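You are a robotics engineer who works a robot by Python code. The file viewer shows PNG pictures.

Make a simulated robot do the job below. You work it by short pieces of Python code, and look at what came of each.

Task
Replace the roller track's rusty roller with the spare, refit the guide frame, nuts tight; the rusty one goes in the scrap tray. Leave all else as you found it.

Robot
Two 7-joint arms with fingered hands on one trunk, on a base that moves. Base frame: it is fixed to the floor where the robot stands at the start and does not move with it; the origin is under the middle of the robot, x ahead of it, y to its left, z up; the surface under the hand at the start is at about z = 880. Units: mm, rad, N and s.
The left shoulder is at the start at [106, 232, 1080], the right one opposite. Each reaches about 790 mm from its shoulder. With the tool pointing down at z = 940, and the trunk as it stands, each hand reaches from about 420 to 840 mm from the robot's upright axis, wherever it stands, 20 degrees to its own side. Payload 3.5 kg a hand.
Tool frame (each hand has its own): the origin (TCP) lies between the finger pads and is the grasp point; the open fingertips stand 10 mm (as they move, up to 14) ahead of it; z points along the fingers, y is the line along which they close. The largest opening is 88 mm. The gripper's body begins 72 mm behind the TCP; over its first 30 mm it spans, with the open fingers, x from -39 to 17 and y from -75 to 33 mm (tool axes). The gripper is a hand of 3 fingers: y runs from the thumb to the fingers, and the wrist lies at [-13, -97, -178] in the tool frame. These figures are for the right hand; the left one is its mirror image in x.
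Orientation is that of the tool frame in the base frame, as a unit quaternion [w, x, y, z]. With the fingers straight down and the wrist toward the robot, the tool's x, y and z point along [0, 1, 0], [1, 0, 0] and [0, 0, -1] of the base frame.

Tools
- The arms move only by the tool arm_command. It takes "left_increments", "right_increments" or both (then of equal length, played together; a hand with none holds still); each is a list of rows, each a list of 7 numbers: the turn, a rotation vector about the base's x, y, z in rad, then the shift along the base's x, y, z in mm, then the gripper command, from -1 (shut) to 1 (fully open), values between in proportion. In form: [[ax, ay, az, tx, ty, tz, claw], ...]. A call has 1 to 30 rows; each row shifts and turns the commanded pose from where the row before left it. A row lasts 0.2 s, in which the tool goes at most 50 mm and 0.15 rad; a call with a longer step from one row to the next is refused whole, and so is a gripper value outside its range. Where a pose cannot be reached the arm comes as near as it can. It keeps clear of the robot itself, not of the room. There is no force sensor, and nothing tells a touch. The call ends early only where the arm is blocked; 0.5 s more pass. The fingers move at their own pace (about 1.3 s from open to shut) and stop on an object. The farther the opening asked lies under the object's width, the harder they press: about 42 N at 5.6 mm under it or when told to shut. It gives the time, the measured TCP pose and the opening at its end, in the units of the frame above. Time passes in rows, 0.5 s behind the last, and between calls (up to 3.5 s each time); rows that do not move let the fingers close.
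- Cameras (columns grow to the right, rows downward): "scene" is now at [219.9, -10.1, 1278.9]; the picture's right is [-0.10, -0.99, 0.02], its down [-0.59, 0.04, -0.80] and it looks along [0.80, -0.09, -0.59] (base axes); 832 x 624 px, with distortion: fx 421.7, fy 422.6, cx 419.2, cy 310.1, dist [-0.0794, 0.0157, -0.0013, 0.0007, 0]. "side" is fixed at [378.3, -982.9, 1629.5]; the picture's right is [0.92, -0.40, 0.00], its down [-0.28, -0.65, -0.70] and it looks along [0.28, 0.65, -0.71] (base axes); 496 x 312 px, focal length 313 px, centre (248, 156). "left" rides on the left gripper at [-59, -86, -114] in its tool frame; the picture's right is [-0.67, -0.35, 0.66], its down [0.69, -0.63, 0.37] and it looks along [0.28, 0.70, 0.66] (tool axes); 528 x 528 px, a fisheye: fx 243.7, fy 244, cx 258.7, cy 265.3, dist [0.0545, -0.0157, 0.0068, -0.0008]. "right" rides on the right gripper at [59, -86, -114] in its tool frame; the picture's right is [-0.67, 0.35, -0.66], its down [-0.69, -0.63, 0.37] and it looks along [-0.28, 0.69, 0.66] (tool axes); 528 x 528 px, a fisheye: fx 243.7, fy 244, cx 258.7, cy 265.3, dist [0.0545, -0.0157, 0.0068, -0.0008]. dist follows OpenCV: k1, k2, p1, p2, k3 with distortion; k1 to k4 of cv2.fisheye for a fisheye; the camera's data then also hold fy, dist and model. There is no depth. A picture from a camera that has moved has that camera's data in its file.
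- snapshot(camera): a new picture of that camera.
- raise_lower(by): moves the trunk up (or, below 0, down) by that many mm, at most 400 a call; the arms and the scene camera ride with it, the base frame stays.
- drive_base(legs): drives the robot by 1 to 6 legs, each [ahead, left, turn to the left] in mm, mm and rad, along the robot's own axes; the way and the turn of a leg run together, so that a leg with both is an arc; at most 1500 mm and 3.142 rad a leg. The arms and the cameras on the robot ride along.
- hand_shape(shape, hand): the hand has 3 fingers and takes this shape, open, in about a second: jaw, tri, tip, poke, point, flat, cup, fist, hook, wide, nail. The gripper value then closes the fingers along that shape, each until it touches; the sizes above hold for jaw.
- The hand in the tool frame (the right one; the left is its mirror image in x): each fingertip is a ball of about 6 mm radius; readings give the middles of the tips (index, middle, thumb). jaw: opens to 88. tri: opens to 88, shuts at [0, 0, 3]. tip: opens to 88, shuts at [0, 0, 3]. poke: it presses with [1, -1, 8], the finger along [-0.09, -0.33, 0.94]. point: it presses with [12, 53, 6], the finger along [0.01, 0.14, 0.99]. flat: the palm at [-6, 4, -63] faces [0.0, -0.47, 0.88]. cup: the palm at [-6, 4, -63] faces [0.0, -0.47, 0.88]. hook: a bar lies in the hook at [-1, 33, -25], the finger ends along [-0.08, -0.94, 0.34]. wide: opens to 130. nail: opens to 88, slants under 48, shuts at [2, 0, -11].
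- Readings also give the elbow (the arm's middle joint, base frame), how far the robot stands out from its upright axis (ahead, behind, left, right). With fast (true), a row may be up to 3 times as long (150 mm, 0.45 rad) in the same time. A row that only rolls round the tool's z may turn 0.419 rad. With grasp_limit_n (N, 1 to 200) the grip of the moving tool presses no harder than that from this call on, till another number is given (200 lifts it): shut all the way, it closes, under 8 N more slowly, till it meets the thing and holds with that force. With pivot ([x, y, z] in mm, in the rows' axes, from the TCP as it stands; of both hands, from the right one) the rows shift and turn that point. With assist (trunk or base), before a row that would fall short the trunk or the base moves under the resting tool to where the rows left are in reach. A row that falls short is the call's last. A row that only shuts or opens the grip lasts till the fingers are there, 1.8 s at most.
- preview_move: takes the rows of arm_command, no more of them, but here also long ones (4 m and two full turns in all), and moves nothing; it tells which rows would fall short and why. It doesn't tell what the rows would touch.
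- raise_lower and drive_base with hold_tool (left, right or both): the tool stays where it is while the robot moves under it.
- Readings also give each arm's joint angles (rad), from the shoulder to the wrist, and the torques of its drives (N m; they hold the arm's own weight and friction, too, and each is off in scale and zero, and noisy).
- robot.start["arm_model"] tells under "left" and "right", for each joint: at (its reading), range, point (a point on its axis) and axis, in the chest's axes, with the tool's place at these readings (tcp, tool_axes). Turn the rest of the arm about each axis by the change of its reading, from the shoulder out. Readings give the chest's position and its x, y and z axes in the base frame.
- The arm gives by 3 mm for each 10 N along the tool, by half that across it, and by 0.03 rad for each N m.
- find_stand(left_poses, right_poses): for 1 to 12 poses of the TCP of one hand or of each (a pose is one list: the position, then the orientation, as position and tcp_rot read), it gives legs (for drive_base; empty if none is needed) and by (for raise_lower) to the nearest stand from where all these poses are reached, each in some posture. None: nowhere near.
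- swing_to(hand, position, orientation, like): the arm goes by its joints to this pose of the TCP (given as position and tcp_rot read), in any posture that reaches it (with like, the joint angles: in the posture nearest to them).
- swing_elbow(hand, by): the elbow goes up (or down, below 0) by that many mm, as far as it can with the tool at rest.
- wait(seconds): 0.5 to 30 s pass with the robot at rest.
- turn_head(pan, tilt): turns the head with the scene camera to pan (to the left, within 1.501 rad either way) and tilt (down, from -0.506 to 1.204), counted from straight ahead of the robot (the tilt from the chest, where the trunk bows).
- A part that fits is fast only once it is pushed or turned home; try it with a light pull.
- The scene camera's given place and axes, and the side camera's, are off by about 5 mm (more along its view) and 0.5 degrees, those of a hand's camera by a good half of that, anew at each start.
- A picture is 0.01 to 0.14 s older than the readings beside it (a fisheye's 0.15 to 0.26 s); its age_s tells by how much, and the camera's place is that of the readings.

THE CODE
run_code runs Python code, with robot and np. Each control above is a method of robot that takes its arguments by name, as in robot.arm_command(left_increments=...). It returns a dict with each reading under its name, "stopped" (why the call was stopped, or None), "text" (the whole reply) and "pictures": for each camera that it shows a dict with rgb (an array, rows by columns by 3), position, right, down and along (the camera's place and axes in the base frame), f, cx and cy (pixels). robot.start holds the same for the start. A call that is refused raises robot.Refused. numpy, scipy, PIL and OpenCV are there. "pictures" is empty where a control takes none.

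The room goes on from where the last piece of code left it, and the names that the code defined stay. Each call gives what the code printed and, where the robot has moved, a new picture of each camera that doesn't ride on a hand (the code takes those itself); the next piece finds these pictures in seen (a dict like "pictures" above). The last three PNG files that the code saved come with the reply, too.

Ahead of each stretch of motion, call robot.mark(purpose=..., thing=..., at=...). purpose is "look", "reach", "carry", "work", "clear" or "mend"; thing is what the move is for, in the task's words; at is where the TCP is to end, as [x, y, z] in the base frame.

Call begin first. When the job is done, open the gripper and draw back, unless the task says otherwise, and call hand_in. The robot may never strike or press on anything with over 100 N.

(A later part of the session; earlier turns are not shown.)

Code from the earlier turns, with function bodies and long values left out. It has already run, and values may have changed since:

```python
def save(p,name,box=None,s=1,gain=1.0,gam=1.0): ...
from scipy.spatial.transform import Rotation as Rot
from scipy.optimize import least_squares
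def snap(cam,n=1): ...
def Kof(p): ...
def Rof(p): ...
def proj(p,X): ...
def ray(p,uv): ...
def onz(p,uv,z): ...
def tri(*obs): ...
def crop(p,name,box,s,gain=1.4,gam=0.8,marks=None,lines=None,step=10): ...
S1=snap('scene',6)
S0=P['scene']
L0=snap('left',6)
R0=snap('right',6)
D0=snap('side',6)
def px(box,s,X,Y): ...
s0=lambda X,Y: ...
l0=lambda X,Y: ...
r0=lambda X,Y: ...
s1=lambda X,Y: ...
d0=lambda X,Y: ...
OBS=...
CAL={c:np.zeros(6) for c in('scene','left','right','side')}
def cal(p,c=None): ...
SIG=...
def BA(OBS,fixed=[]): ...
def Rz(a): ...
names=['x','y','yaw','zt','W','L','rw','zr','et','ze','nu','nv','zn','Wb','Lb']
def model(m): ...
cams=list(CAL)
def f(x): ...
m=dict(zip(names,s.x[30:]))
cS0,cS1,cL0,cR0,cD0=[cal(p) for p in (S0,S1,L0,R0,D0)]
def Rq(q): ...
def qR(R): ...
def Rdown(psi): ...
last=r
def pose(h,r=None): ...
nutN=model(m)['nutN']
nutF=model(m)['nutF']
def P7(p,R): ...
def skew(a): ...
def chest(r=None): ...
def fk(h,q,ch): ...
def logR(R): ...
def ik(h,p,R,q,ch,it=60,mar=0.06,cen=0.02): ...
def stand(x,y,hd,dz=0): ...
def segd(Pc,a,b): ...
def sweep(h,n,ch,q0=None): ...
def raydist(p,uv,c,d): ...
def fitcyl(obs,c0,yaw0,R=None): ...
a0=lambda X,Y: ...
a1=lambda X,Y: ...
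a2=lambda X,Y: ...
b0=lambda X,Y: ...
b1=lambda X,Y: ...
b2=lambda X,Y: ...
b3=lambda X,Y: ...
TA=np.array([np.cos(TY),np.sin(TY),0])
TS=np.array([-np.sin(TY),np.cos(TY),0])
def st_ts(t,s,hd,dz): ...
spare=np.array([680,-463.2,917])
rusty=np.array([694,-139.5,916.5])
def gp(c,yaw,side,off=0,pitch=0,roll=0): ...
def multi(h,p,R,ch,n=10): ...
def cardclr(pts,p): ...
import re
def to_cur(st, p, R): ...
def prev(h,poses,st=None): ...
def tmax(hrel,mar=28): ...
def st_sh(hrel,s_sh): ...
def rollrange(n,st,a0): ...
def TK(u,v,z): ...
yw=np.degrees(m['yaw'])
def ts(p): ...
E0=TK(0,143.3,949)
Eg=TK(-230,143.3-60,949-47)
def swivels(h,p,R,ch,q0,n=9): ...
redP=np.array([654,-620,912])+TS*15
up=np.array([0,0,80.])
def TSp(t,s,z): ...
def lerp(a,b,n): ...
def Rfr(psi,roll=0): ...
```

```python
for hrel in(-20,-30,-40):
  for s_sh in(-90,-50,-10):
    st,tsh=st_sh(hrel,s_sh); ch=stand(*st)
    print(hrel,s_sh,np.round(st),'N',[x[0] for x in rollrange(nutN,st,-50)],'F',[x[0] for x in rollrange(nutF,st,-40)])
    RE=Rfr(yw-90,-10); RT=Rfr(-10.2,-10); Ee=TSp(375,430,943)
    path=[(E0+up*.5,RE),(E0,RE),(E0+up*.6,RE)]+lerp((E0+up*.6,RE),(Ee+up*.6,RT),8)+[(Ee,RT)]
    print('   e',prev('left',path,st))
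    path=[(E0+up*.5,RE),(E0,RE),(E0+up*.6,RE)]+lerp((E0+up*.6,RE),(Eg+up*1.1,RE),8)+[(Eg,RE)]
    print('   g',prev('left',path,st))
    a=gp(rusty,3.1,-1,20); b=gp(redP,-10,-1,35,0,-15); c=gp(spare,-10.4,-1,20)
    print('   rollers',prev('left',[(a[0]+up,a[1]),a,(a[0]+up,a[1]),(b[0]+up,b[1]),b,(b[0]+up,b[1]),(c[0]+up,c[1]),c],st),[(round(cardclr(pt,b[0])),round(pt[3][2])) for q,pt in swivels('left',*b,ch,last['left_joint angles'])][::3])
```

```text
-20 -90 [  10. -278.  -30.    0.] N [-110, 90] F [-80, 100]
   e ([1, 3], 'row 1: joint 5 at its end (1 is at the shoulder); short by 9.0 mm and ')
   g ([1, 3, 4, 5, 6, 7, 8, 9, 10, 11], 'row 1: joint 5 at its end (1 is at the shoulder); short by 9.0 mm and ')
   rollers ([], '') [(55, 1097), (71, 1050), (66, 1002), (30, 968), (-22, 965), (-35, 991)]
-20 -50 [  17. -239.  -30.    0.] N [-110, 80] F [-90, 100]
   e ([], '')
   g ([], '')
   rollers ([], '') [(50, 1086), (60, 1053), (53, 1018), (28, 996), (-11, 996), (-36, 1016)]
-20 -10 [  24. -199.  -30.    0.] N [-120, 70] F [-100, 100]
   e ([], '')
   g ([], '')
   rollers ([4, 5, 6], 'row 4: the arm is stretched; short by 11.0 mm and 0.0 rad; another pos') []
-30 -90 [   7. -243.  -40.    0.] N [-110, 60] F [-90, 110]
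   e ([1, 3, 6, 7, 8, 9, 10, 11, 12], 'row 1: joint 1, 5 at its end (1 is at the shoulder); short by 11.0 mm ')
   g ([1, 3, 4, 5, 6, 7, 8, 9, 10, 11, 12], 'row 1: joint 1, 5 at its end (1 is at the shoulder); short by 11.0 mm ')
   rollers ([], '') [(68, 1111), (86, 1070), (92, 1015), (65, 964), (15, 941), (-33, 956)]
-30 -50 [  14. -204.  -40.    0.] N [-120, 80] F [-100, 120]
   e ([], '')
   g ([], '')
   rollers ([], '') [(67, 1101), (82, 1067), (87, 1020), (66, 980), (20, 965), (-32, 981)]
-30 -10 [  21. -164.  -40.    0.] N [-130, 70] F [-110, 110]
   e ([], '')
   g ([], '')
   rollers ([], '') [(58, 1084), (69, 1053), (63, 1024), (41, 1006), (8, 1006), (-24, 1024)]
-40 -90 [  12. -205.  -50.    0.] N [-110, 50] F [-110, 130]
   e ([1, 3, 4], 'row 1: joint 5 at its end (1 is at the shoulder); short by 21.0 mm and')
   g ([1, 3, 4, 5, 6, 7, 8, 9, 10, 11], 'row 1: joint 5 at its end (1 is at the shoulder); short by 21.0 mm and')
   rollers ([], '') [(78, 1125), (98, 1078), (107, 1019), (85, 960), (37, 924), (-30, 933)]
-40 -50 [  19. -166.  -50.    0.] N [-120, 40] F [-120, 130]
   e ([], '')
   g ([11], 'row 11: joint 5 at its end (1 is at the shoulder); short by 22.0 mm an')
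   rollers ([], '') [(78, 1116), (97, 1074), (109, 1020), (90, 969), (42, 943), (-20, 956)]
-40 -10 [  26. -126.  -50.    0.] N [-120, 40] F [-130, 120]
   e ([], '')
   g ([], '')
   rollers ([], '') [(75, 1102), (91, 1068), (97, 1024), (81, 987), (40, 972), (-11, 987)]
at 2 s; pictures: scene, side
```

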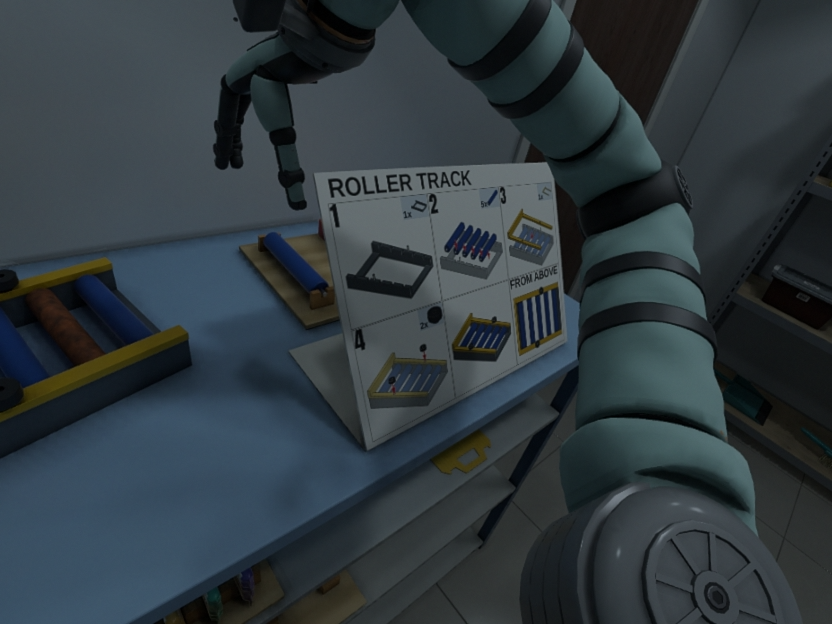

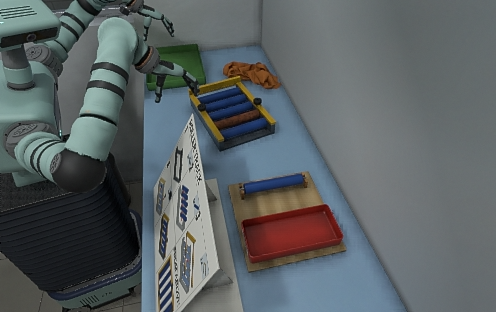

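```python
CMD={h:pose(h) for h in('left','right')}; GR={'left':1.0,'right':1.0}
def G(gap): return float(np.clip(gap/44.-1,-1,1))
def psi_of(R): return np.degrees(np.arctan2(R[1,1],R[0,1]))
def show(r=None,h='left'):
    r=r or last; p,R=pose(h,r); dp=p-CMD[h][0]; dr=np.degrees(Rot.from_matrix(R@CMD[h][1].T).as_rotvec())
    print('t %.1f'%r['time_s'],h,'p',p,'psi %.1f'%psi_of(R),'dp',dp,'dr',dr,'gap',r[h+'_finger_gap'],'stop',r['stopped'])
    print('   tips',r[h+'_fingertips'],'q',r[h+'_joint angles'],'elb',r[h+'_elbow'],'tq',r[h+'_joint torques'],'chest',r['chest position'])
def path(start,wps,g0,v=38,w=0.13,ease=True,n=None):
    # wps: (p,R,g) waypoints -> rows, eased over the whole path
    P_=[(np.array(start[0],float),start[1],g0)]+[(np.array(a,float),b,c) for a,b,c in wps]
    L=[]
    for a,b in zip(P_,P_[1:]):
        L.append(max(np.linalg.norm(b[0]-a[0])/v,np.linalg.norm(Rot.from_matrix(b[1]@a[1].T).as_rotvec())/w,1e-3))
    cum=np.r_[0,np.cumsum(L)]; T=cum[-1]
    if n is None: n=max(1,int(np.ceil(T-1e-6))+(2 if ease and T>2.5 else 0))
    wt=np.ones(n)
    if ease and n>=5: wt[[0,-1]]=0.35; wt[[1,-2]]=0.75
    ss=np.cumsum(wt)/wt.sum()*T
    out=[]
    for s_ in ss:
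        i=min(np.searchsorted(cum,s_-1e-9)-1,len(L)-1); i=max(i,0); f=(s_-cum[i])/L[i]; a,b=P_[i],P_[i+1]
        rv=Rot.from_matrix(b[1]@a[1].T).as_rotvec()
        out.append((a[0]+(b[0]-a[0])*f,Rot.from_rotvec(rv*f).as_matrix()@a[1],a[2]+(b[2]-a[2])*f if b[2]!=-1 and a[2]!=-1 else b[2]))
    return out
def torows(start,ps):
    p,R=start; rows=[]
    for q,Q,g in ps:
        rows.append([float(x) for x in(*Rot.from_matrix(Q@R.T).as_rotvec(),*(q-p),g)]); p,R=q,Q
    return rows
def play(ps,h='left',other=None,quiet=False,**kw):
    global last
    for i in range(0,len(ps),30):
        c=ps[i:i+30]; a={h+'_increments':torows(CMD[h],c)}
        if other: a['right_increments']=torows(CMD['right'],other)
        last=robot.arm_command(**a,**kw)
        CMD[h]=(c[-1][0],c[-1][1]); GR[h]=c[-1][2]
        if other: CMD['right']=other[-1][:2]
        if last['stopped']: print('STOPPED',last['stopped']); break
    if not quiet: show(h=h)
    return last
def go(wps,h='left',v=38,w=0.13,ease=True,n=None,**kw): return play(path(CMD[h],wps,GR[h],v,w,ease,n),h,**kw)
def check(ps,h='left'):
    o=robot.preview_move(**{h+'_increments':torows(CMD[h],ps)[:30]}); return o.get(h+' hand would fall short')
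def hs(cam,n=4):
    p=snap(cam,n); p['cam']=cam; p['tool']=pose(cam) if cam in('left','right') else None; return p
hov=np.array([nutN[0],nutN[1],1030.])
pl=path(CMD['left'],[(hov,Rdown(-100),G(48))],1.0)
pr=path(CMD['right'],[(CMD['right'][0]+[-60,0,65],CMD['right'][1],1.0)],1.0,n=len(pl))
print(len(pl),check(pl),check(pr,'right'))
```

```text
16 None None
at 2 s; pictures: scene, side
```

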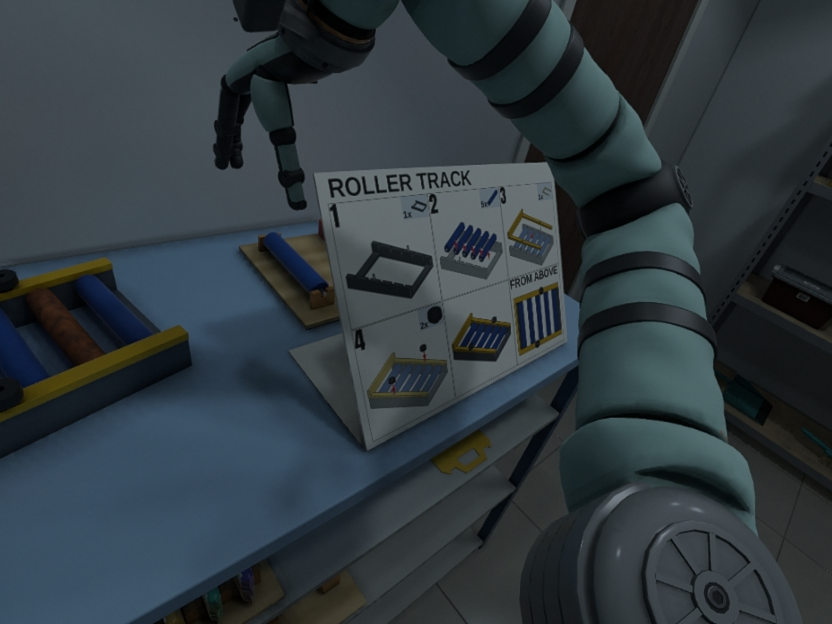

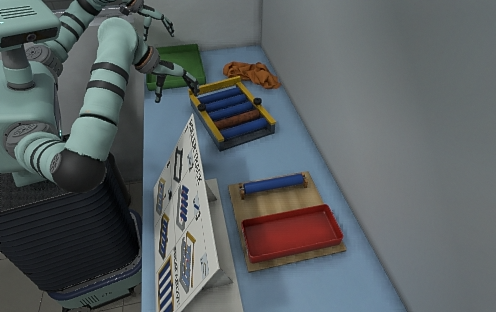

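```python
ST=(20,-166,-43,0)
hov=np.array([nutN[0],nutN[1],1020.])
print(prev('left',[(hov,Rdown(-60)),(hov,Rdown(-95)),(hov,Rdown(-105))],ST))
pl=path(CMD['left'],[(hov,Rdown(-95),G(48))],1.0)
pr=path(CMD['right'],[(CMD['right'][0]+[-60,0,65],CMD['right'][1],1.0)],1.0,n=len(pl))
robot.mark(purpose='reach',thing='near nut of the guide frame',at=[float(x) for x in hov])
play(pl,other=pr); show(h='right')
L1=hs('left'); crop(L1,'a.png',(0,0,528,528),2,1.2,step=50,marks=None)
```

```text
([], '')
t 5.7 left p [ 590.3  -59.9 1021.3] psi -95.0 dp [0.64 2.02 1.3 ] dr [-0.12 -0.22 -0.04] gap 47.8 stop None
   tips [[-5.5, 30.2, 4.1], [9.6, 29.9, 3.4], [0.2, -30.4, 2.8]] q [1.772, 0.353, -0.63, 0.93, 2.201, -1.922, -0.112] elb [408.0, 207.1, 1081.5] tq [23.36, 4.83, 4.75, 1.93, 0.23, 0.56, 0.01] chest [46.9, -0.5, 1067.4]
t 5.7 right p [ 416.2 -265.2 1222.2] psi 0.0 dp [-0.8  3.   0.3] dr [0. 0. 0.] gap 87.5 stop None
   tips [[5.2, 48.6, 2.1], [-8.7, 49.9, 3.1], [-0.3, -49.6, 1.2]] q [2.512, 1.625, -1.283, 1.925, -2.061, 2.178, -3.014] elb [190.7, -476.8, 1240.1] tq [6.45, -2.18, 3.09, -3.69, -0.19, -0.38, -0.04] chest [46.9, -0.5, 1067.4]
at 6 s; pictures: scene, side, a.png
```

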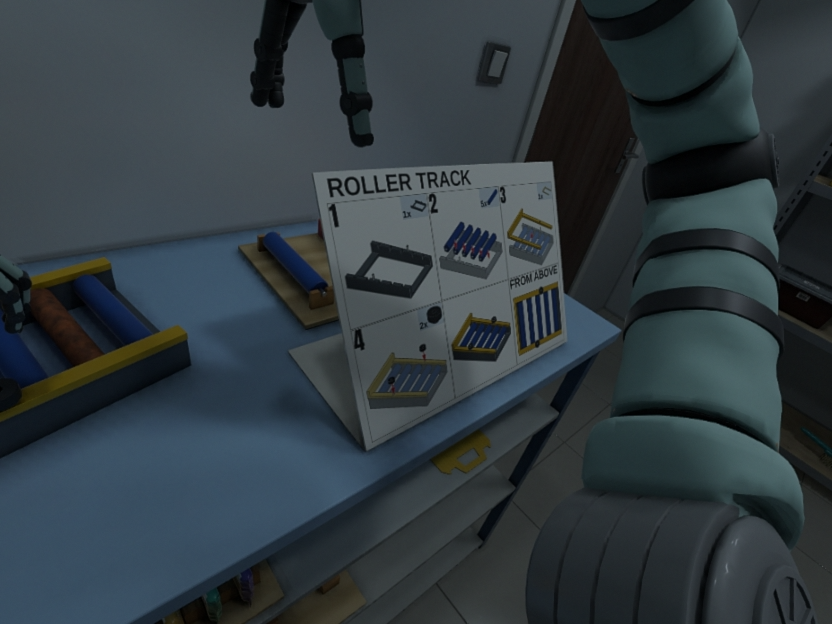

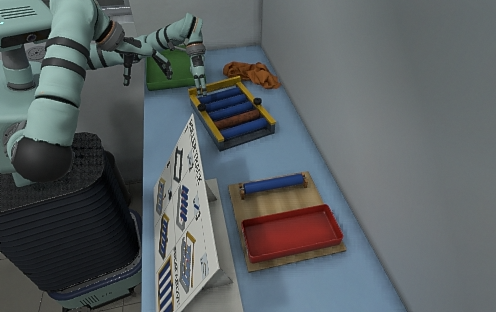

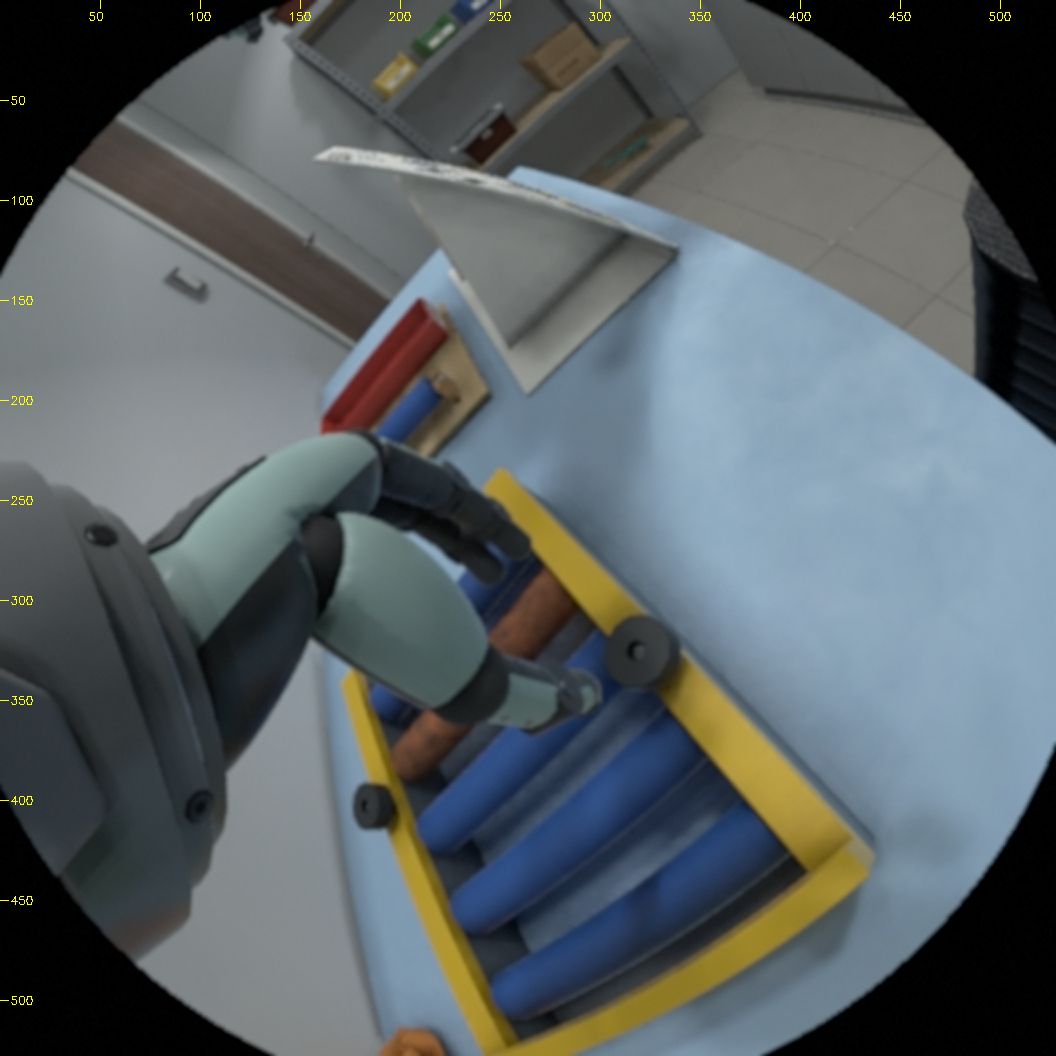

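```python
print(last['robot x, y, heading'],last['chest axes'],last['stands out'])
def wire(m):
    T=lambda u,v,z: np.array([m['x'],m['y'],0])+Rz(m['yaw'])@np.array([u,v,z])
    W,L,rw=m['W'],m['L'],m['rw']
    o=[[T(s*W,L-m['et'],m['zr']),T(s*W,-L,m['zr']),T(s*(W-rw),-L,m['zr']),T(s*(W-rw),L-m['et'],m['zr'])] for s in(-1,1)]
    o.append([T(-W,L,m['ze']),T(W,L,m['ze']),T(W,L-m['et'],m['ze']),T(-W,L-m['et'],m['ze']),T(-W,L,m['ze'])])
    for s in(-1,1): o.append([T(s*m['nu']+14*np.cos(a),-s*m['nv']+14*np.sin(a),m['zn']) for a in np.linspace(0,2*np.pi,17)])
    return o
crop(cal(L1),'a.png',(160,225,450,528),4,1.2,step=20,lines=wire(m))
x,y,hd=last['robot x, y, heading']; th=np.radians(ST[2])-hd
d=Rz(-hd)@np.array([ST[0]-x,ST[1]-y,0])
# arc leg: chord = Rz(th/2)*leg*sinc
leg=Rz(-th/2)@d/(np.sin(th/2)/(th/2)); print(d,leg,th)
```

```text
[1.2, 0.4, 0.0] [[0.9693, 0.0002, -0.2458], [0.0, 1.0, 0.0011], [0.2458, -0.001, 0.9693]] [663.0, 234.0, 299.0, 545.0]
[  18.8 -166.4    0. ] [  80.35 -151.46    0.  ] -0.7504915783575618
at 6 s; pictures: a.png
```

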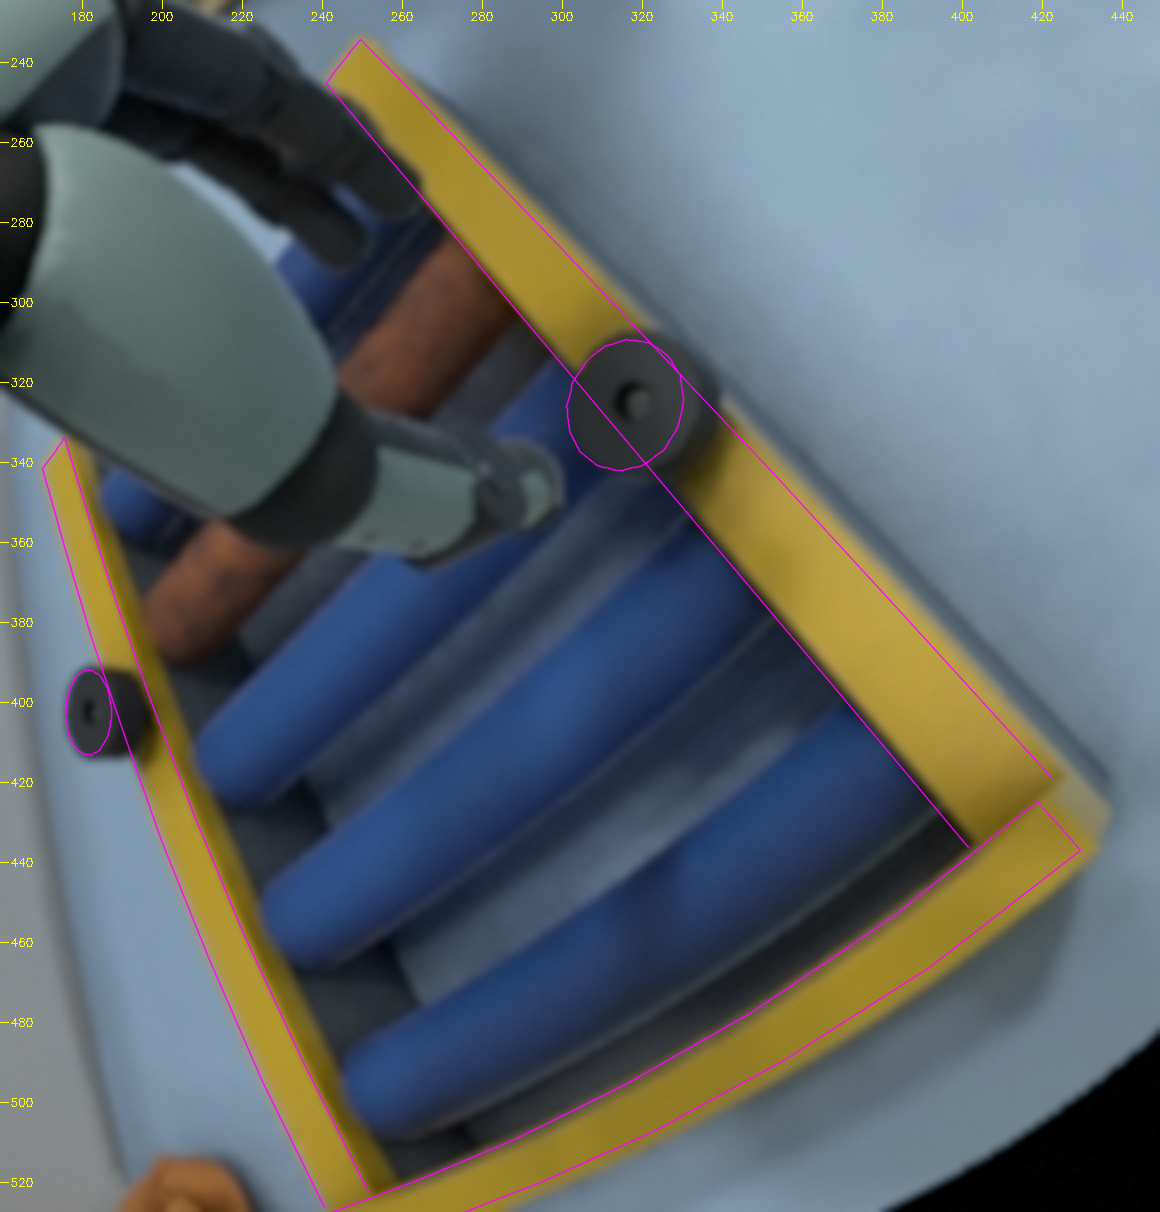

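```python
robot.mark(purpose='reach',thing='working stand at the roller track',at=[float(x) for x in hov])
l2=Rz(-np.radians(ST[2]))@np.array([ST[0]-x,ST[1]-y,0])
last=robot.drive_base(legs=[[0,0,float(th)],[float(l2[0]),float(l2[1]),0]],hold_tool='left')
print(last['text']); show()
```

```text
time_s: 14.6
left_position: [588.0, -66.8, 1020.4]
left_tcp_rot: [0.001, 0.999, -0.052, 0.002]
left_finger_gap: 47.8
left_shape: jaw
left_fingertips: [[-5.5, 30.2, 4.1], [9.6, 29.9, 3.4], [0.2, -30.4, 2.8]]
left_joint angles: [0.812, 1.518, -0.054, 1.799, 2.466, -1.731, 0.134]
left_joint torques: [11.09, 10.2, 6.25, -1.05, 0.13, 0.57, 0.01]
left_elbow: [494.1, 260.7, 1068.3]
right_position: [138.2, -475.2, 1222.6]
right_tcp_rot: [0.0, 0.912, 0.411, 0.0]
right_finger_gap: 87.5
right_shape: jaw
right_fingertips: [[5.2, 48.6, 2.1], [-8.7, 49.9, 3.1], [-0.3, -49.6, 1.2]]
right_joint angles: [2.512, 1.623, -1.285, 1.922, -2.063, 2.178, -3.018]
right_joint torques: [6.86, -2.05, 3.08, -3.44, -0.17, -0.33, 0.04]
right_elbow: [-167.2, -484.8, 1237.6]
trunk travel left (down, up): [-149.0, 305.0]
robot x, y, heading: [-0.5, 2.8, -0.718]
stands out: [532.0, 249.0, 590.0, 543.0]
chest position: [35.5, -30.7, 1066.0]
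chest axes: [[0.7259, -0.6424, -0.2459], [0.6627, 0.7489, -0.0004], [0.1844, -0.1627, 0.9693]]
head pan, tilt: [-0.899, 0.45]
stopped in leg 1: the robot was blocked (the scanner: something stands in the base's way); the commanded pose is now the measured one
t 14.6 left p [ 588.   -66.8 1020.4] psi -96.0 dp [-1.66 -4.88  0.4 ] dr [-0.12 -0.22 -0.96] gap 47.8 stop stopped in leg 1: the robot was blocked (the scanner: something stands in the base's way); the commanded pose is now the measured one
   tips [[-5.5, 30.2, 4.1], [9.6, 29.9, 3.4], [0.2, -30.4, 2.8]] q [0.812, 1.518, -0.054, 1.799, 2.466, -1.731, 0.134] elb [494.1, 260.7, 1068.3] tq [11.09, 10.2, 6.25, -1.05, 0.13, 0.57, 0.01] chest [35.5, -30.7, 1066.0]
at 15 s; pictures: scene, side
```

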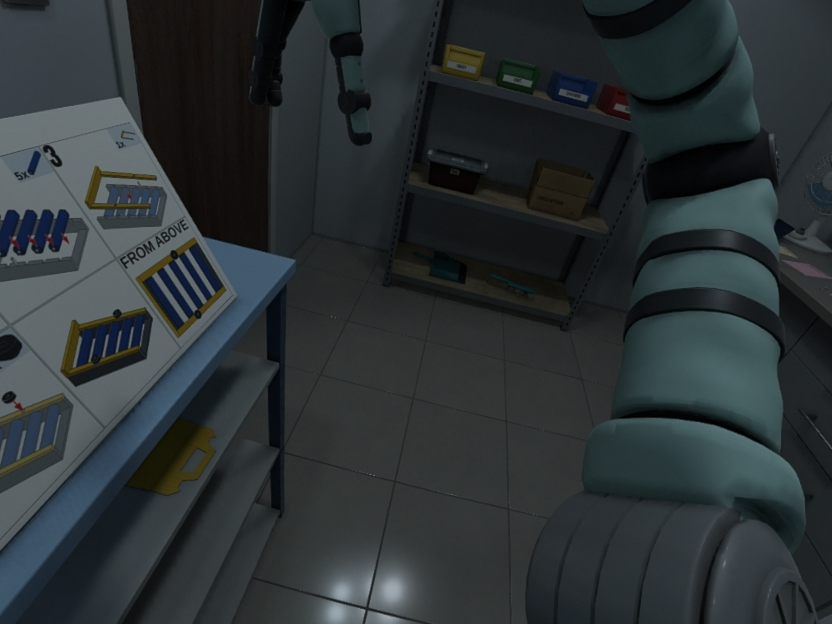

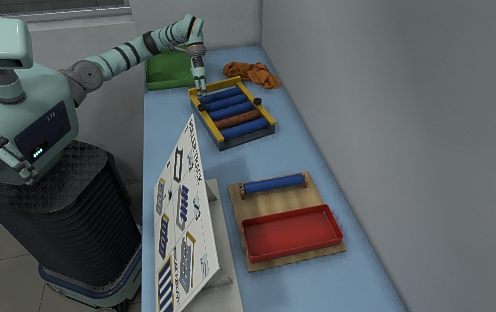

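```python
x,y,hd=last['robot x, y, heading']
l2=Rz(-hd)@np.array([18-x,-172-y,0]); print(l2)
last=robot.drive_base(legs=[[float(l2[0]),float(l2[1]),0]],hold_tool='left')
print(last['text']); show()
robot.mark(purpose='look',thing='roller track',at=[float(x) for x in hov])
last=robot.turn_head(pan=1.1,tilt=0.62)
```

```text
[ 128.93 -119.48    0.  ]
time_s: 19.0
left_position: [586.5, -65.1, 1021.2]
left_tcp_rot: [0.001, 0.999, -0.053, 0.001]
left_finger_gap: 47.8
left_shape: jaw
left_fingertips: [[-5.5, 30.2, 4.1], [9.6, 29.9, 3.4], [0.2, -30.4, 2.8]]
left_joint angles: [-0.068, 1.384, 0.965, 1.824, 2.784, -2.176, 0.126]
left_joint torques: [2.85, 11.79, 5.61, -0.34, 0.24, 0.56, 0.03]
left_elbow: [434.7, 177.4, 1025.0]
right_position: [152.8, -645.6, 1223.4]
right_tcp_rot: [-0.001, 0.912, 0.41, 0.0]
right_finger_gap: 87.5
right_shape: jaw
right_fingertips: [[5.2, 48.6, 2.1], [-8.7, 49.9, 3.1], [-0.3, -49.6, 1.2]]
right_joint angles: [2.51, 1.623, -1.285, 1.92, -2.063, 2.176, -3.018]
right_joint torques: [7.12, -2.29, 3.09, -3.29, -0.21, -0.32, 0.0]
right_elbow: [-157.6, -654.6, 1237.0]
trunk travel left (down, up): [-149.0, 305.0]
robot x, y, heading: [15.9, -171.7, -0.721]
stands out: [481.0, 243.0, 611.0, 543.0]
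chest position: [49.5, -201.5, 1066.0]
chest axes: [[0.7249, -0.6436, -0.2455], [0.6638, 0.7479, -0.0005], [0.1839, -0.1626, 0.9694]]
head pan, tilt: [-0.899, 0.45]
t 19.0 left p [ 586.5  -65.1 1021.2] psi -96.1 dp [-3.16 -3.18  1.2 ] dr [-0.12 -0.11 -1.07] gap 47.8 stop None
   tips [[-5.5, 30.2, 4.1], [9.6, 29.9, 3.4], [0.2, -30.4, 2.8]] q [-0.068, 1.384, 0.965, 1.824, 2.784, -2.176, 0.126] elb [434.7, 177.4, 1025.0] tq [2.85, 11.79, 5.61, -0.34, 0.24, 0.56, 0.03] chest [49.5, -201.5, 1066.0]
at 21 s; pictures: scene, side
```

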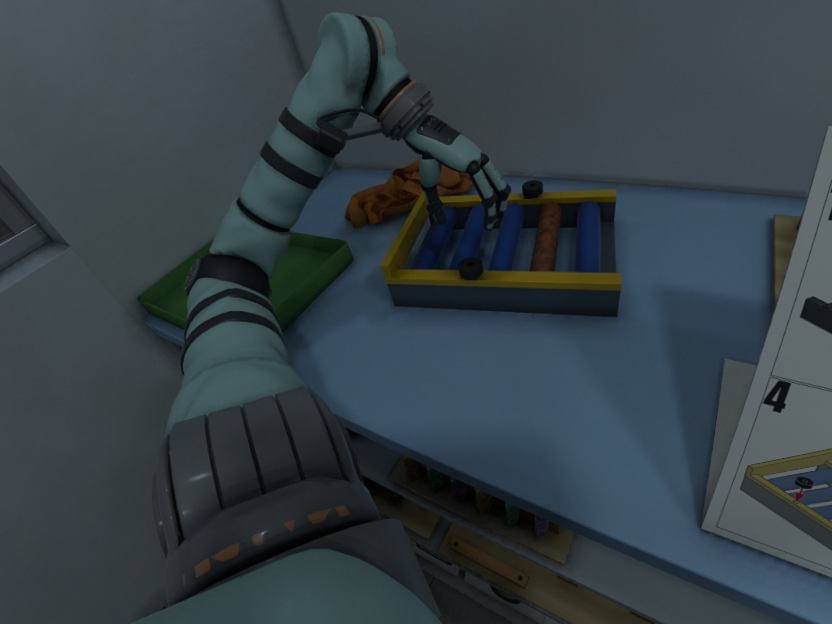

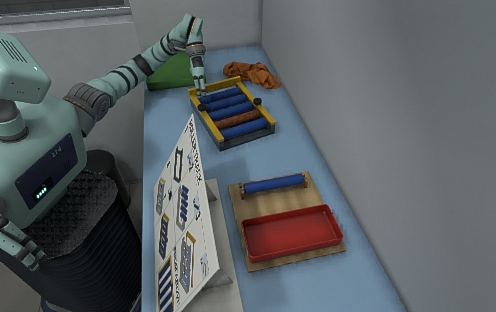

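```python
CMD={h:pose(h) for h in('left','right')}
L2=hs('left',6); S2=hs('scene',6)
crop(cal(L2),'a.png',(160,225,450,528),4,1.2,step=20,lines=wire(m))
crop(cal(S2),'b.png',(370,160,640,330),5,1.8,step=20,lines=wire(m))
crop(cal(S2),'c.png',(370,160,640,330),5,1.8,step=20)
print(L1['tool'][0],L2['tool'][0])
```

```text
[ 590.3  -59.9 1021.3] [ 586.4  -64.7 1021.3]
at 21 s; pictures: a.png, b.png, c.png
```

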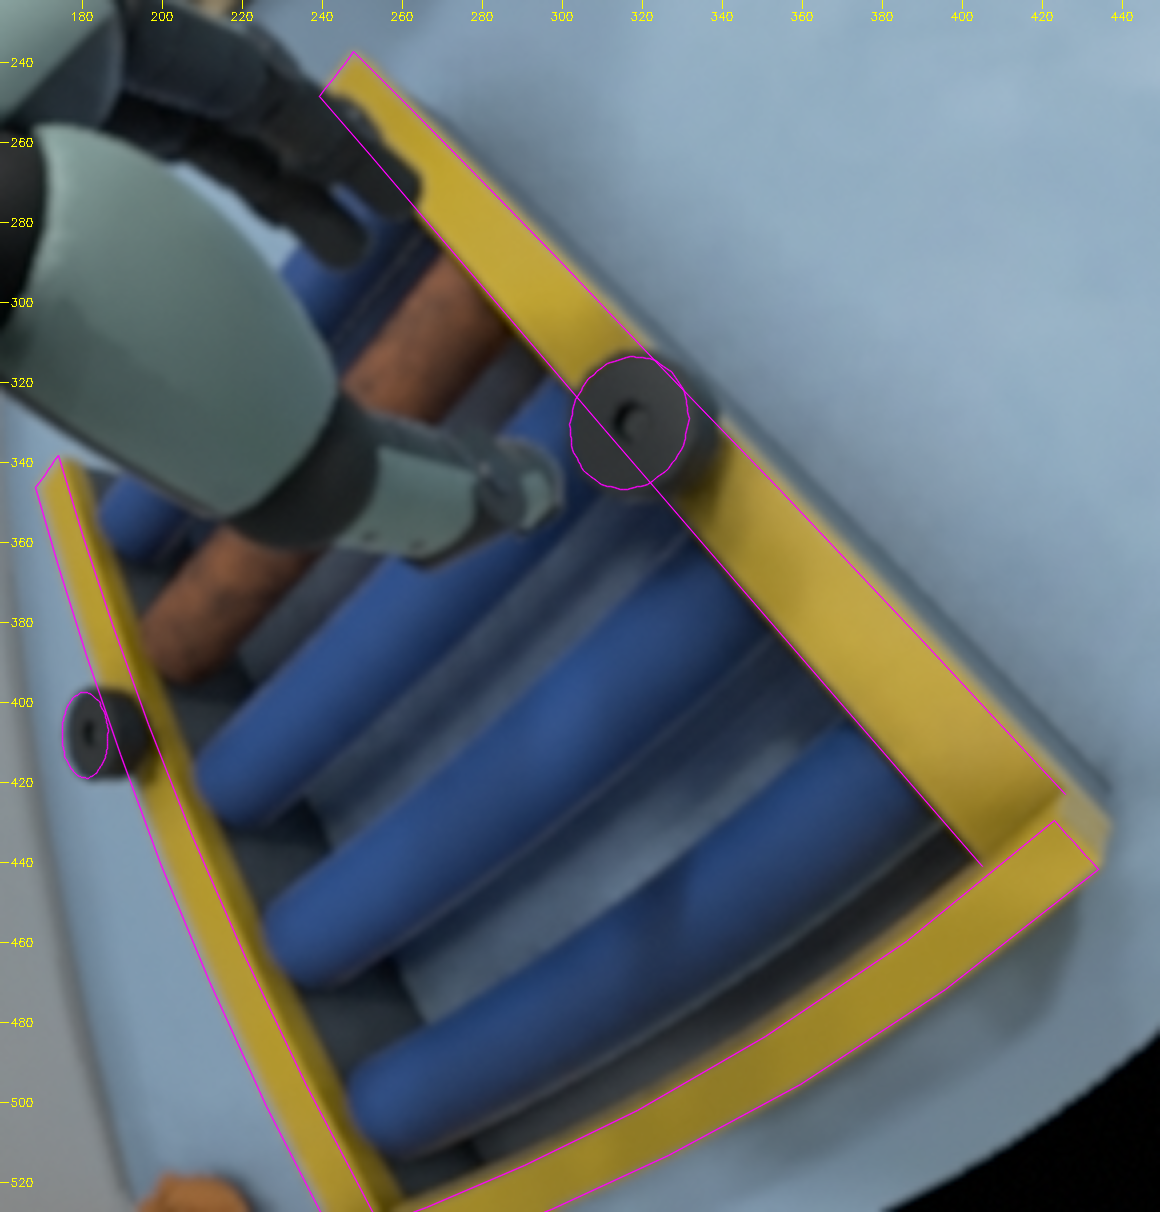

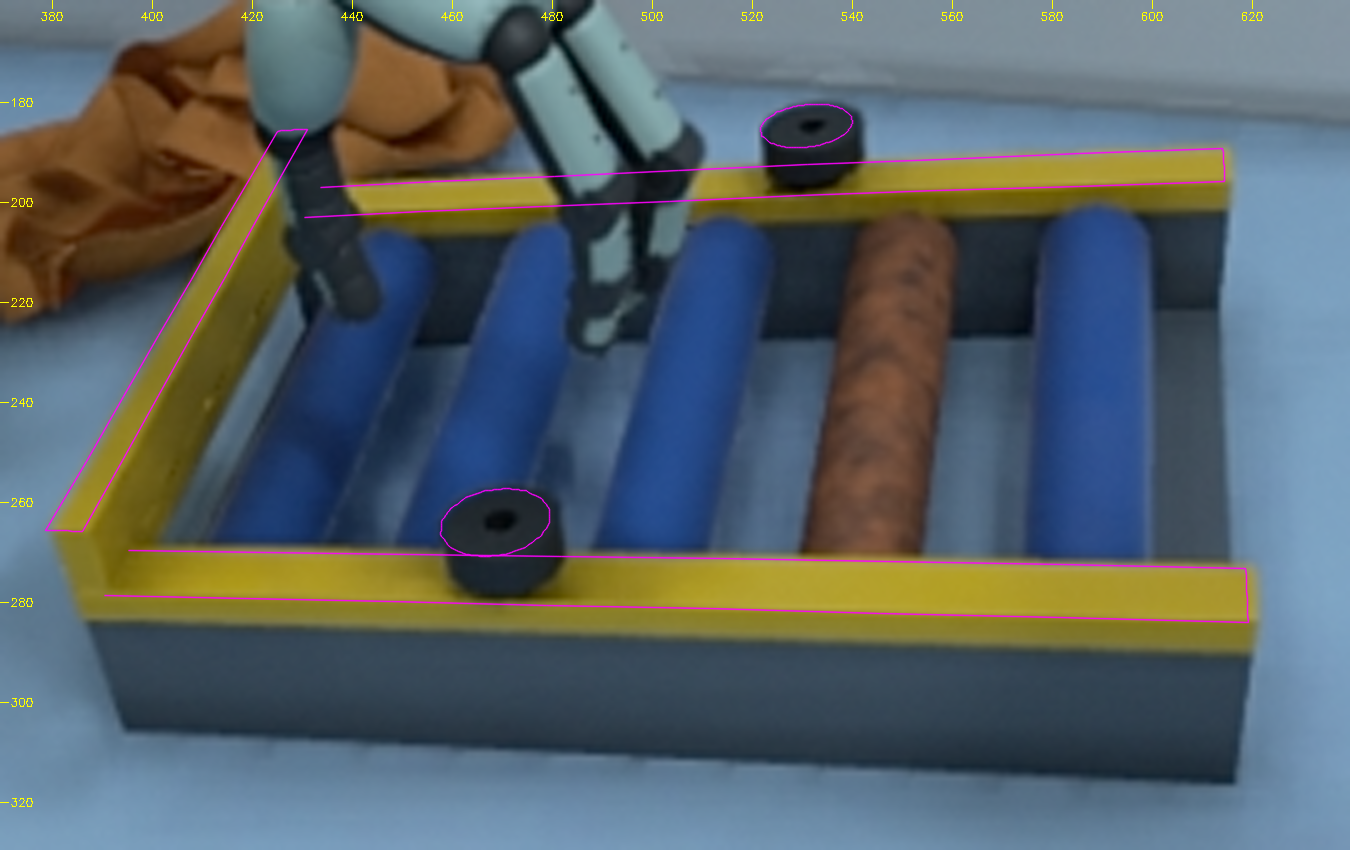

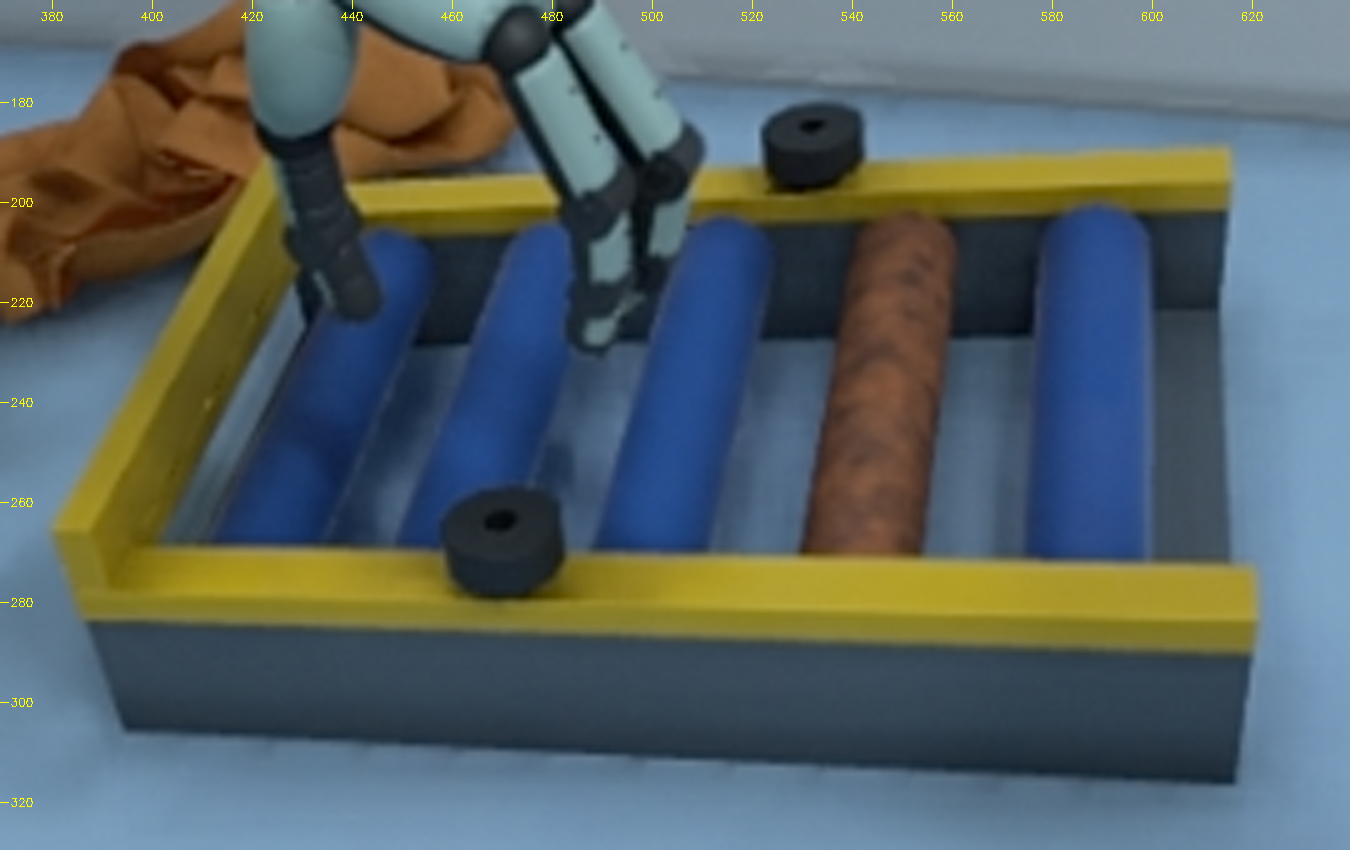

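```python
l1=lambda X,Y:(L1,px((160,225),4,X,Y)); l2=lambda X,Y:(L2,px((160,225),4,X,Y)); s2=lambda X,Y:(S2,px((370,160),5,X,Y))
OBS['nutN']+=[l1(633,401),l2(632,420),s2(501,520)]
OBS['nutF']+=[l1(91,712),l2(90,735),s2(812,125)]
OBS['NRi']+=[l1(328,80),l2(322,92),s2(1255,566)]
OBS['NRo']+=[l1(362,35),l2(355,48),s2(1259,621)]
OBS['FRo']+=[s2(1231,147)]; OBS['FRi']+=[s2(1233,180)]
OBS['ENl']+=[l1(1097,852),l2(1100,868),s2(51,530)]
OBS['ENr']+=[l1(1050,803),l2(1052,820),s2(88,530)]
OBS['BNl']+=[s2(124,729)]; OBS['BNr']+=[s2(1236,783)]
def fit_model(pics,extra=None):
    global m
    n0=24+6*len(pics)
    def f(x):
        mm=dict(zip(names,x[n0:])); M=model(mm)
        res=[x[6*i:6*i+6]/SIG[c] for i,c in enumerate(cams)]; cc={}
        for j,p in enumerate(pics):
            e=x[24+6*j:30+6*j]; res.append(e/[.7,.7,.7,.002,.002,.002])
            i=cams.index(p['cam']); cc[id(p)]=cal(p,x[6*i:6*i+6]+e)
        for k in M:
            for p,uv in OBS[k]: res.append((proj(cc[id(p)],M[k])[0]-uv)/0.5)
        return np.concatenate(res)
    s=least_squares(f,np.concatenate([CAL[c] for c in cams]+[np.zeros(n0-24),[m[n] for n in names]]),x_scale='jac')
    m={k:float(v) for k,v in zip(names,s.x[n0:])}
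    for i,c in enumerate(cams): CAL[c]=s.x[6*i:6*i+6].copy()
    print({k:round(v,3) for k,v in m.items()}, np.sqrt(np.mean(s.fun**2)))
    print({c:(v[:3],v[3:]*57.3) for c,v in CAL.items()})
    for j in range(len(pics)): print(j,s.x[24+6*j:27+6*j],s.x[27+6*j:30+6*j]*57.3)
    cov=np.linalg.inv(s.jac.T@s.jac); print(np.sqrt(np.diag(cov))[n0:])
fit_model([S0,S1,L0,R0,D0,L1,L2,S2])
nutN=model(m)['nutN']; nutF=model(m)['nutF']; print(nutN,nutF)
def tips(r=None,h='left'):
    r=r or last; p,R=pose(h,r); return p+np.array(r[h+'_fingertips'])@R.T
def balls(p,cs,r=6):
    o=[]
    for c in cs:
        d=c-p['position']; d/=np.linalg.norm(d); a=np.cross(d,[0,0,1.]); a/=np.linalg.norm(a); b=np.cross(d,a)
        o.append([c+r*(a*np.cos(t)+b*np.sin(t)) for t in np.linspace(0,2*np.pi,17)])
    return o
c=cal(L2); crop(c,'a.png',(220,245,350,375),8,1.5,step=20,lines=wire(m)+balls(c,tips()))
c=cal(S2); crop(c,'b.png',(410,180,520,290),9,1.9,step=20,lines=wire(m)+balls(c,tips()))
```

```text
{'x': 691.304, 'y': -83.608, 'yaw': 0.057, 'zt': 879.946, 'W': 109.612, 'L': 149.123, 'rw': 19.517, 'zr': 935.042, 'et': 11.288, 'ze': 956.806, 'nu': 100.108, 'nv': 27.532, 'zn': 953.358, 'Wb': 105.834, 'Lb': 149.873} 0.6113929415472606
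{'scene': (array([ 2.22,  0.91, -4.07]), array([ 0.04,  0.04, -0.11])), 'left': (array([1.85, 1.06, 1.8 ]), array([-0.38,  0.2 ,  0.09])), 'right': (array([ 2.23, -0.33,  0.81]), array([ 0.11,  0.12, -0.05])), 'side': (array([-1.01, -0.86,  0.  ]), array([ 0.12, -0.11, -0.06]))}
0 [-0.04  0.15  0.14] [-0.01  0.04  0.03]
1 [ 0.33 -0.23 -0.71] [ 0.04  0.03 -0.04]
2 [ 0.31 -0.12 -0.26] [ 0.03  0.1  -0.  ]
3 [ 0.27 -0.04  0.04] [ 0.03  0.03 -0.01]
4 [-0.03 -0.03  0.  ] [ 0.01 -0.01 -0.  ]
5 [-0.39  0.52  1.19] [-0.03 -0.02  0.03]
6 [ 0.31 -0.27 -0.82] [-0.1  -0.03 -0.01]
7 [-0.21  0.11  0.51] [-0.03 -0.07  0.  ]
[1.39 0.99 0.   2.43 0.53 0.64 0.35 2.16 0.25 2.14 0.51 0.24 2.1  0.8
 0.7 ]
[589.79 -61.81 953.36] [ 792.82 -105.4   953.36]
at 21 s; pictures: a.png, b.png
```

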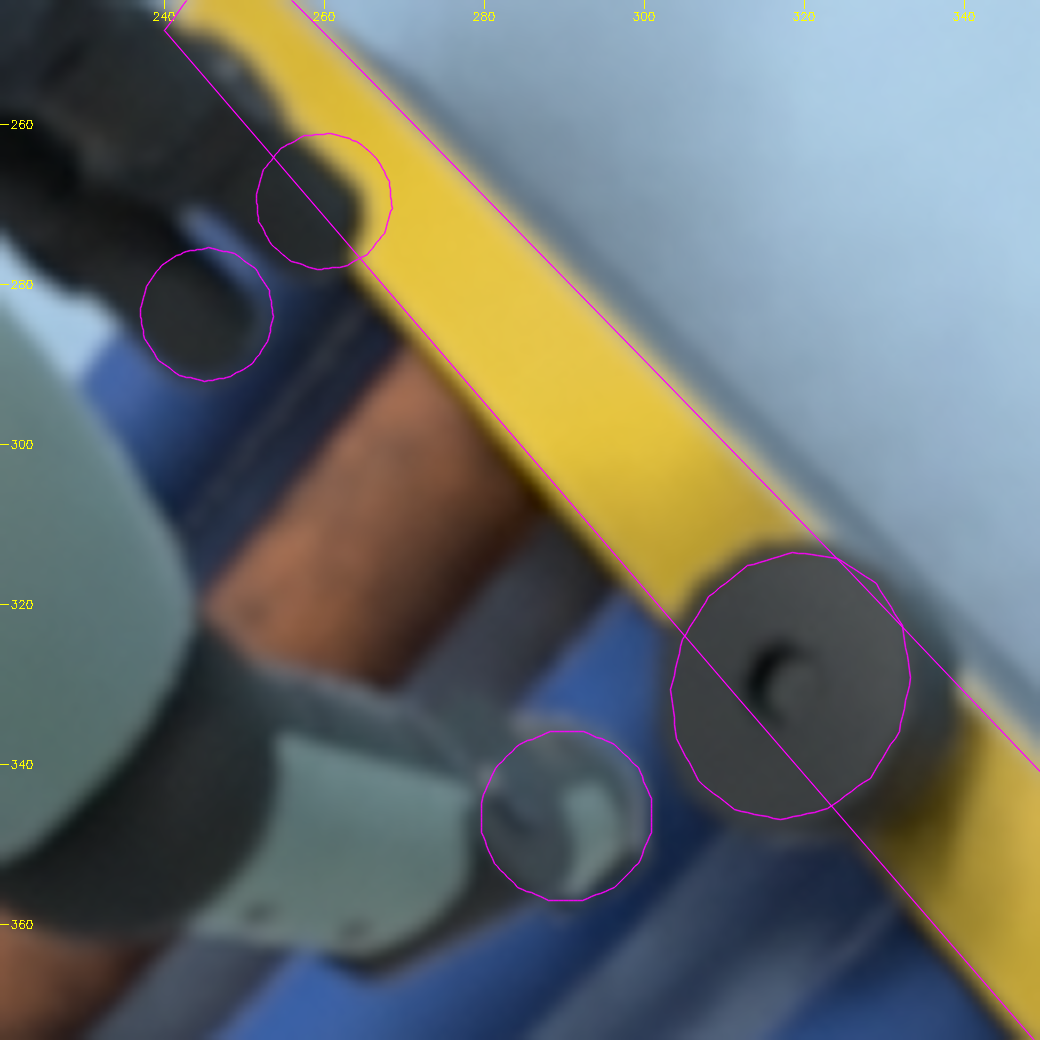

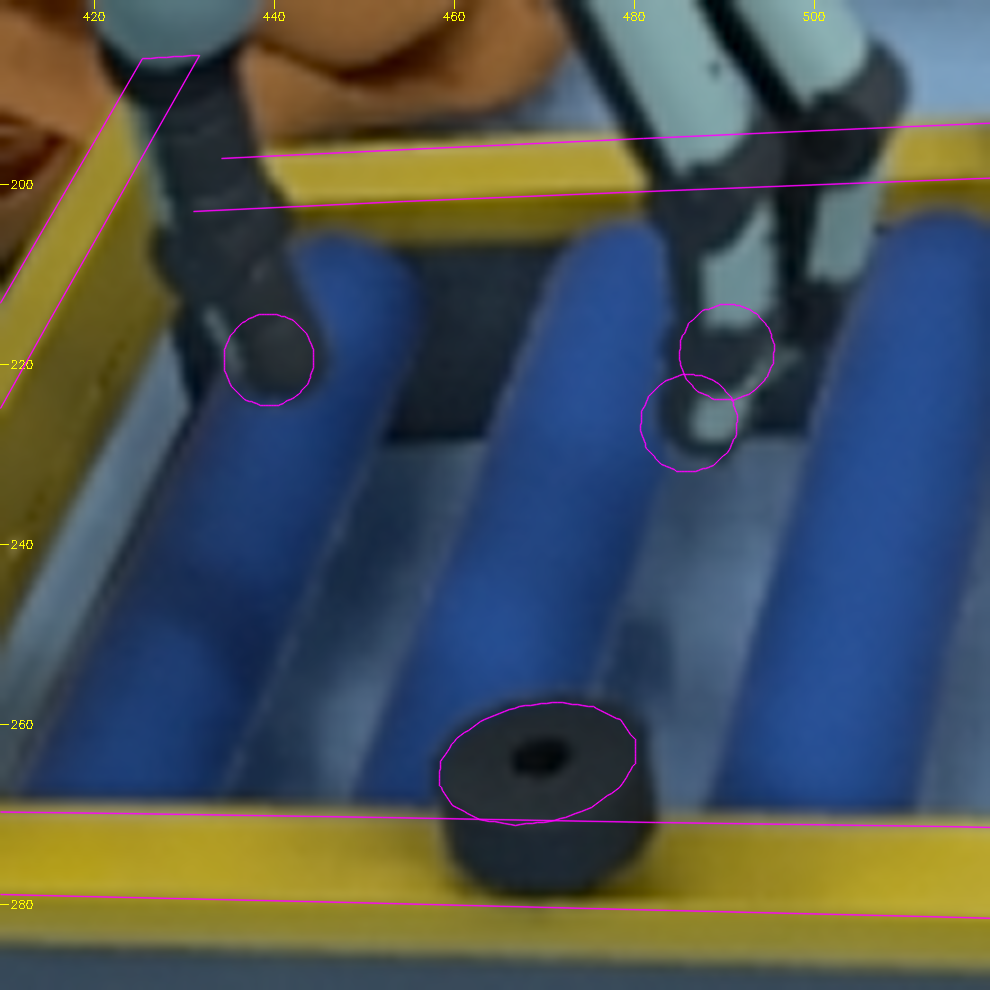

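```python
OFF=np.array([1.5,0.5,0])
def NP(n,psi,z): R=Rdown(psi); p=np.array([n[0],n[1],z])-R@OFF; return p,R
ZG=949.8
for a in(-110,-120):
    print(a,prev('left',[NP(nutN,-96,990),NP(nutN,a,ZG)]+[NP(nutN,a+10*i,ZG) for i in range(1,22)]))
robot.mark(purpose='reach',thing='near nut',at=[float(x) for x in NP(nutN,-100,ZG)[0]])
go([(*NP(nutN,-98,975),G(48)),(*NP(nutN,-100,ZG),G(48))],v=20)
def look(box_l=(215,245,345,375),ctr=None,extra=[],sl=8,ss=9,half=55):
    global Lx,Sx
    Lx=hs('left'); Sx=hs('scene')
    c=cal(Lx); crop(c,'a.png',box_l,sl,1.6,step=20,lines=extra)
    c=cal(Sx); uv=proj(c,pose('left')[0] if ctr is None else ctr)[0].astype(int); crop(c,'b.png',(max(uv[0]-half,0),max(uv[1]-half,0),uv[0]+half,uv[1]+half),ss,2.0,step=20,lines=extra)
def ring(c,r=15): return [np.array(c)+[r*np.cos(a),r*np.sin(a),0] for a in np.linspace(0,2*np.pi,25)]
look(extra=[ring(nutN)])
```

```text
-110 ([18, 19, 20, 21, 22, 23], 'row 18: joint 1, 7 at its end (1 is at the shoulder); short by 1.0 mm ')
-120 ([19, 20, 21, 22, 23], 'row 19: joint 1, 7 at its end (1 is at the shoulder); short by 1.0 mm ')
t 23.5 left p [587.5 -62.5 950.7] psi -99.8 dp [-0.9  -1.44  0.9 ] dr [-0.2   0.36  0.24] gap 47.8 stop None
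   tips [[-5.5, 30.2, 4.1], [9.6, 29.9, 3.4], [0.2, -30.4, 2.8]] q [-0.03, 1.21, 0.84, 1.878, 2.662, -2.183, 0.0] elb [425.5, 175.1, 969.3] tq [4.18, 11.36, 5.22, 0.71, 0.16, 0.49, 0.07] chest [49.9, -200.5, 1066.9]
at 24 s; pictures: scene, side, a.png, b.png
```

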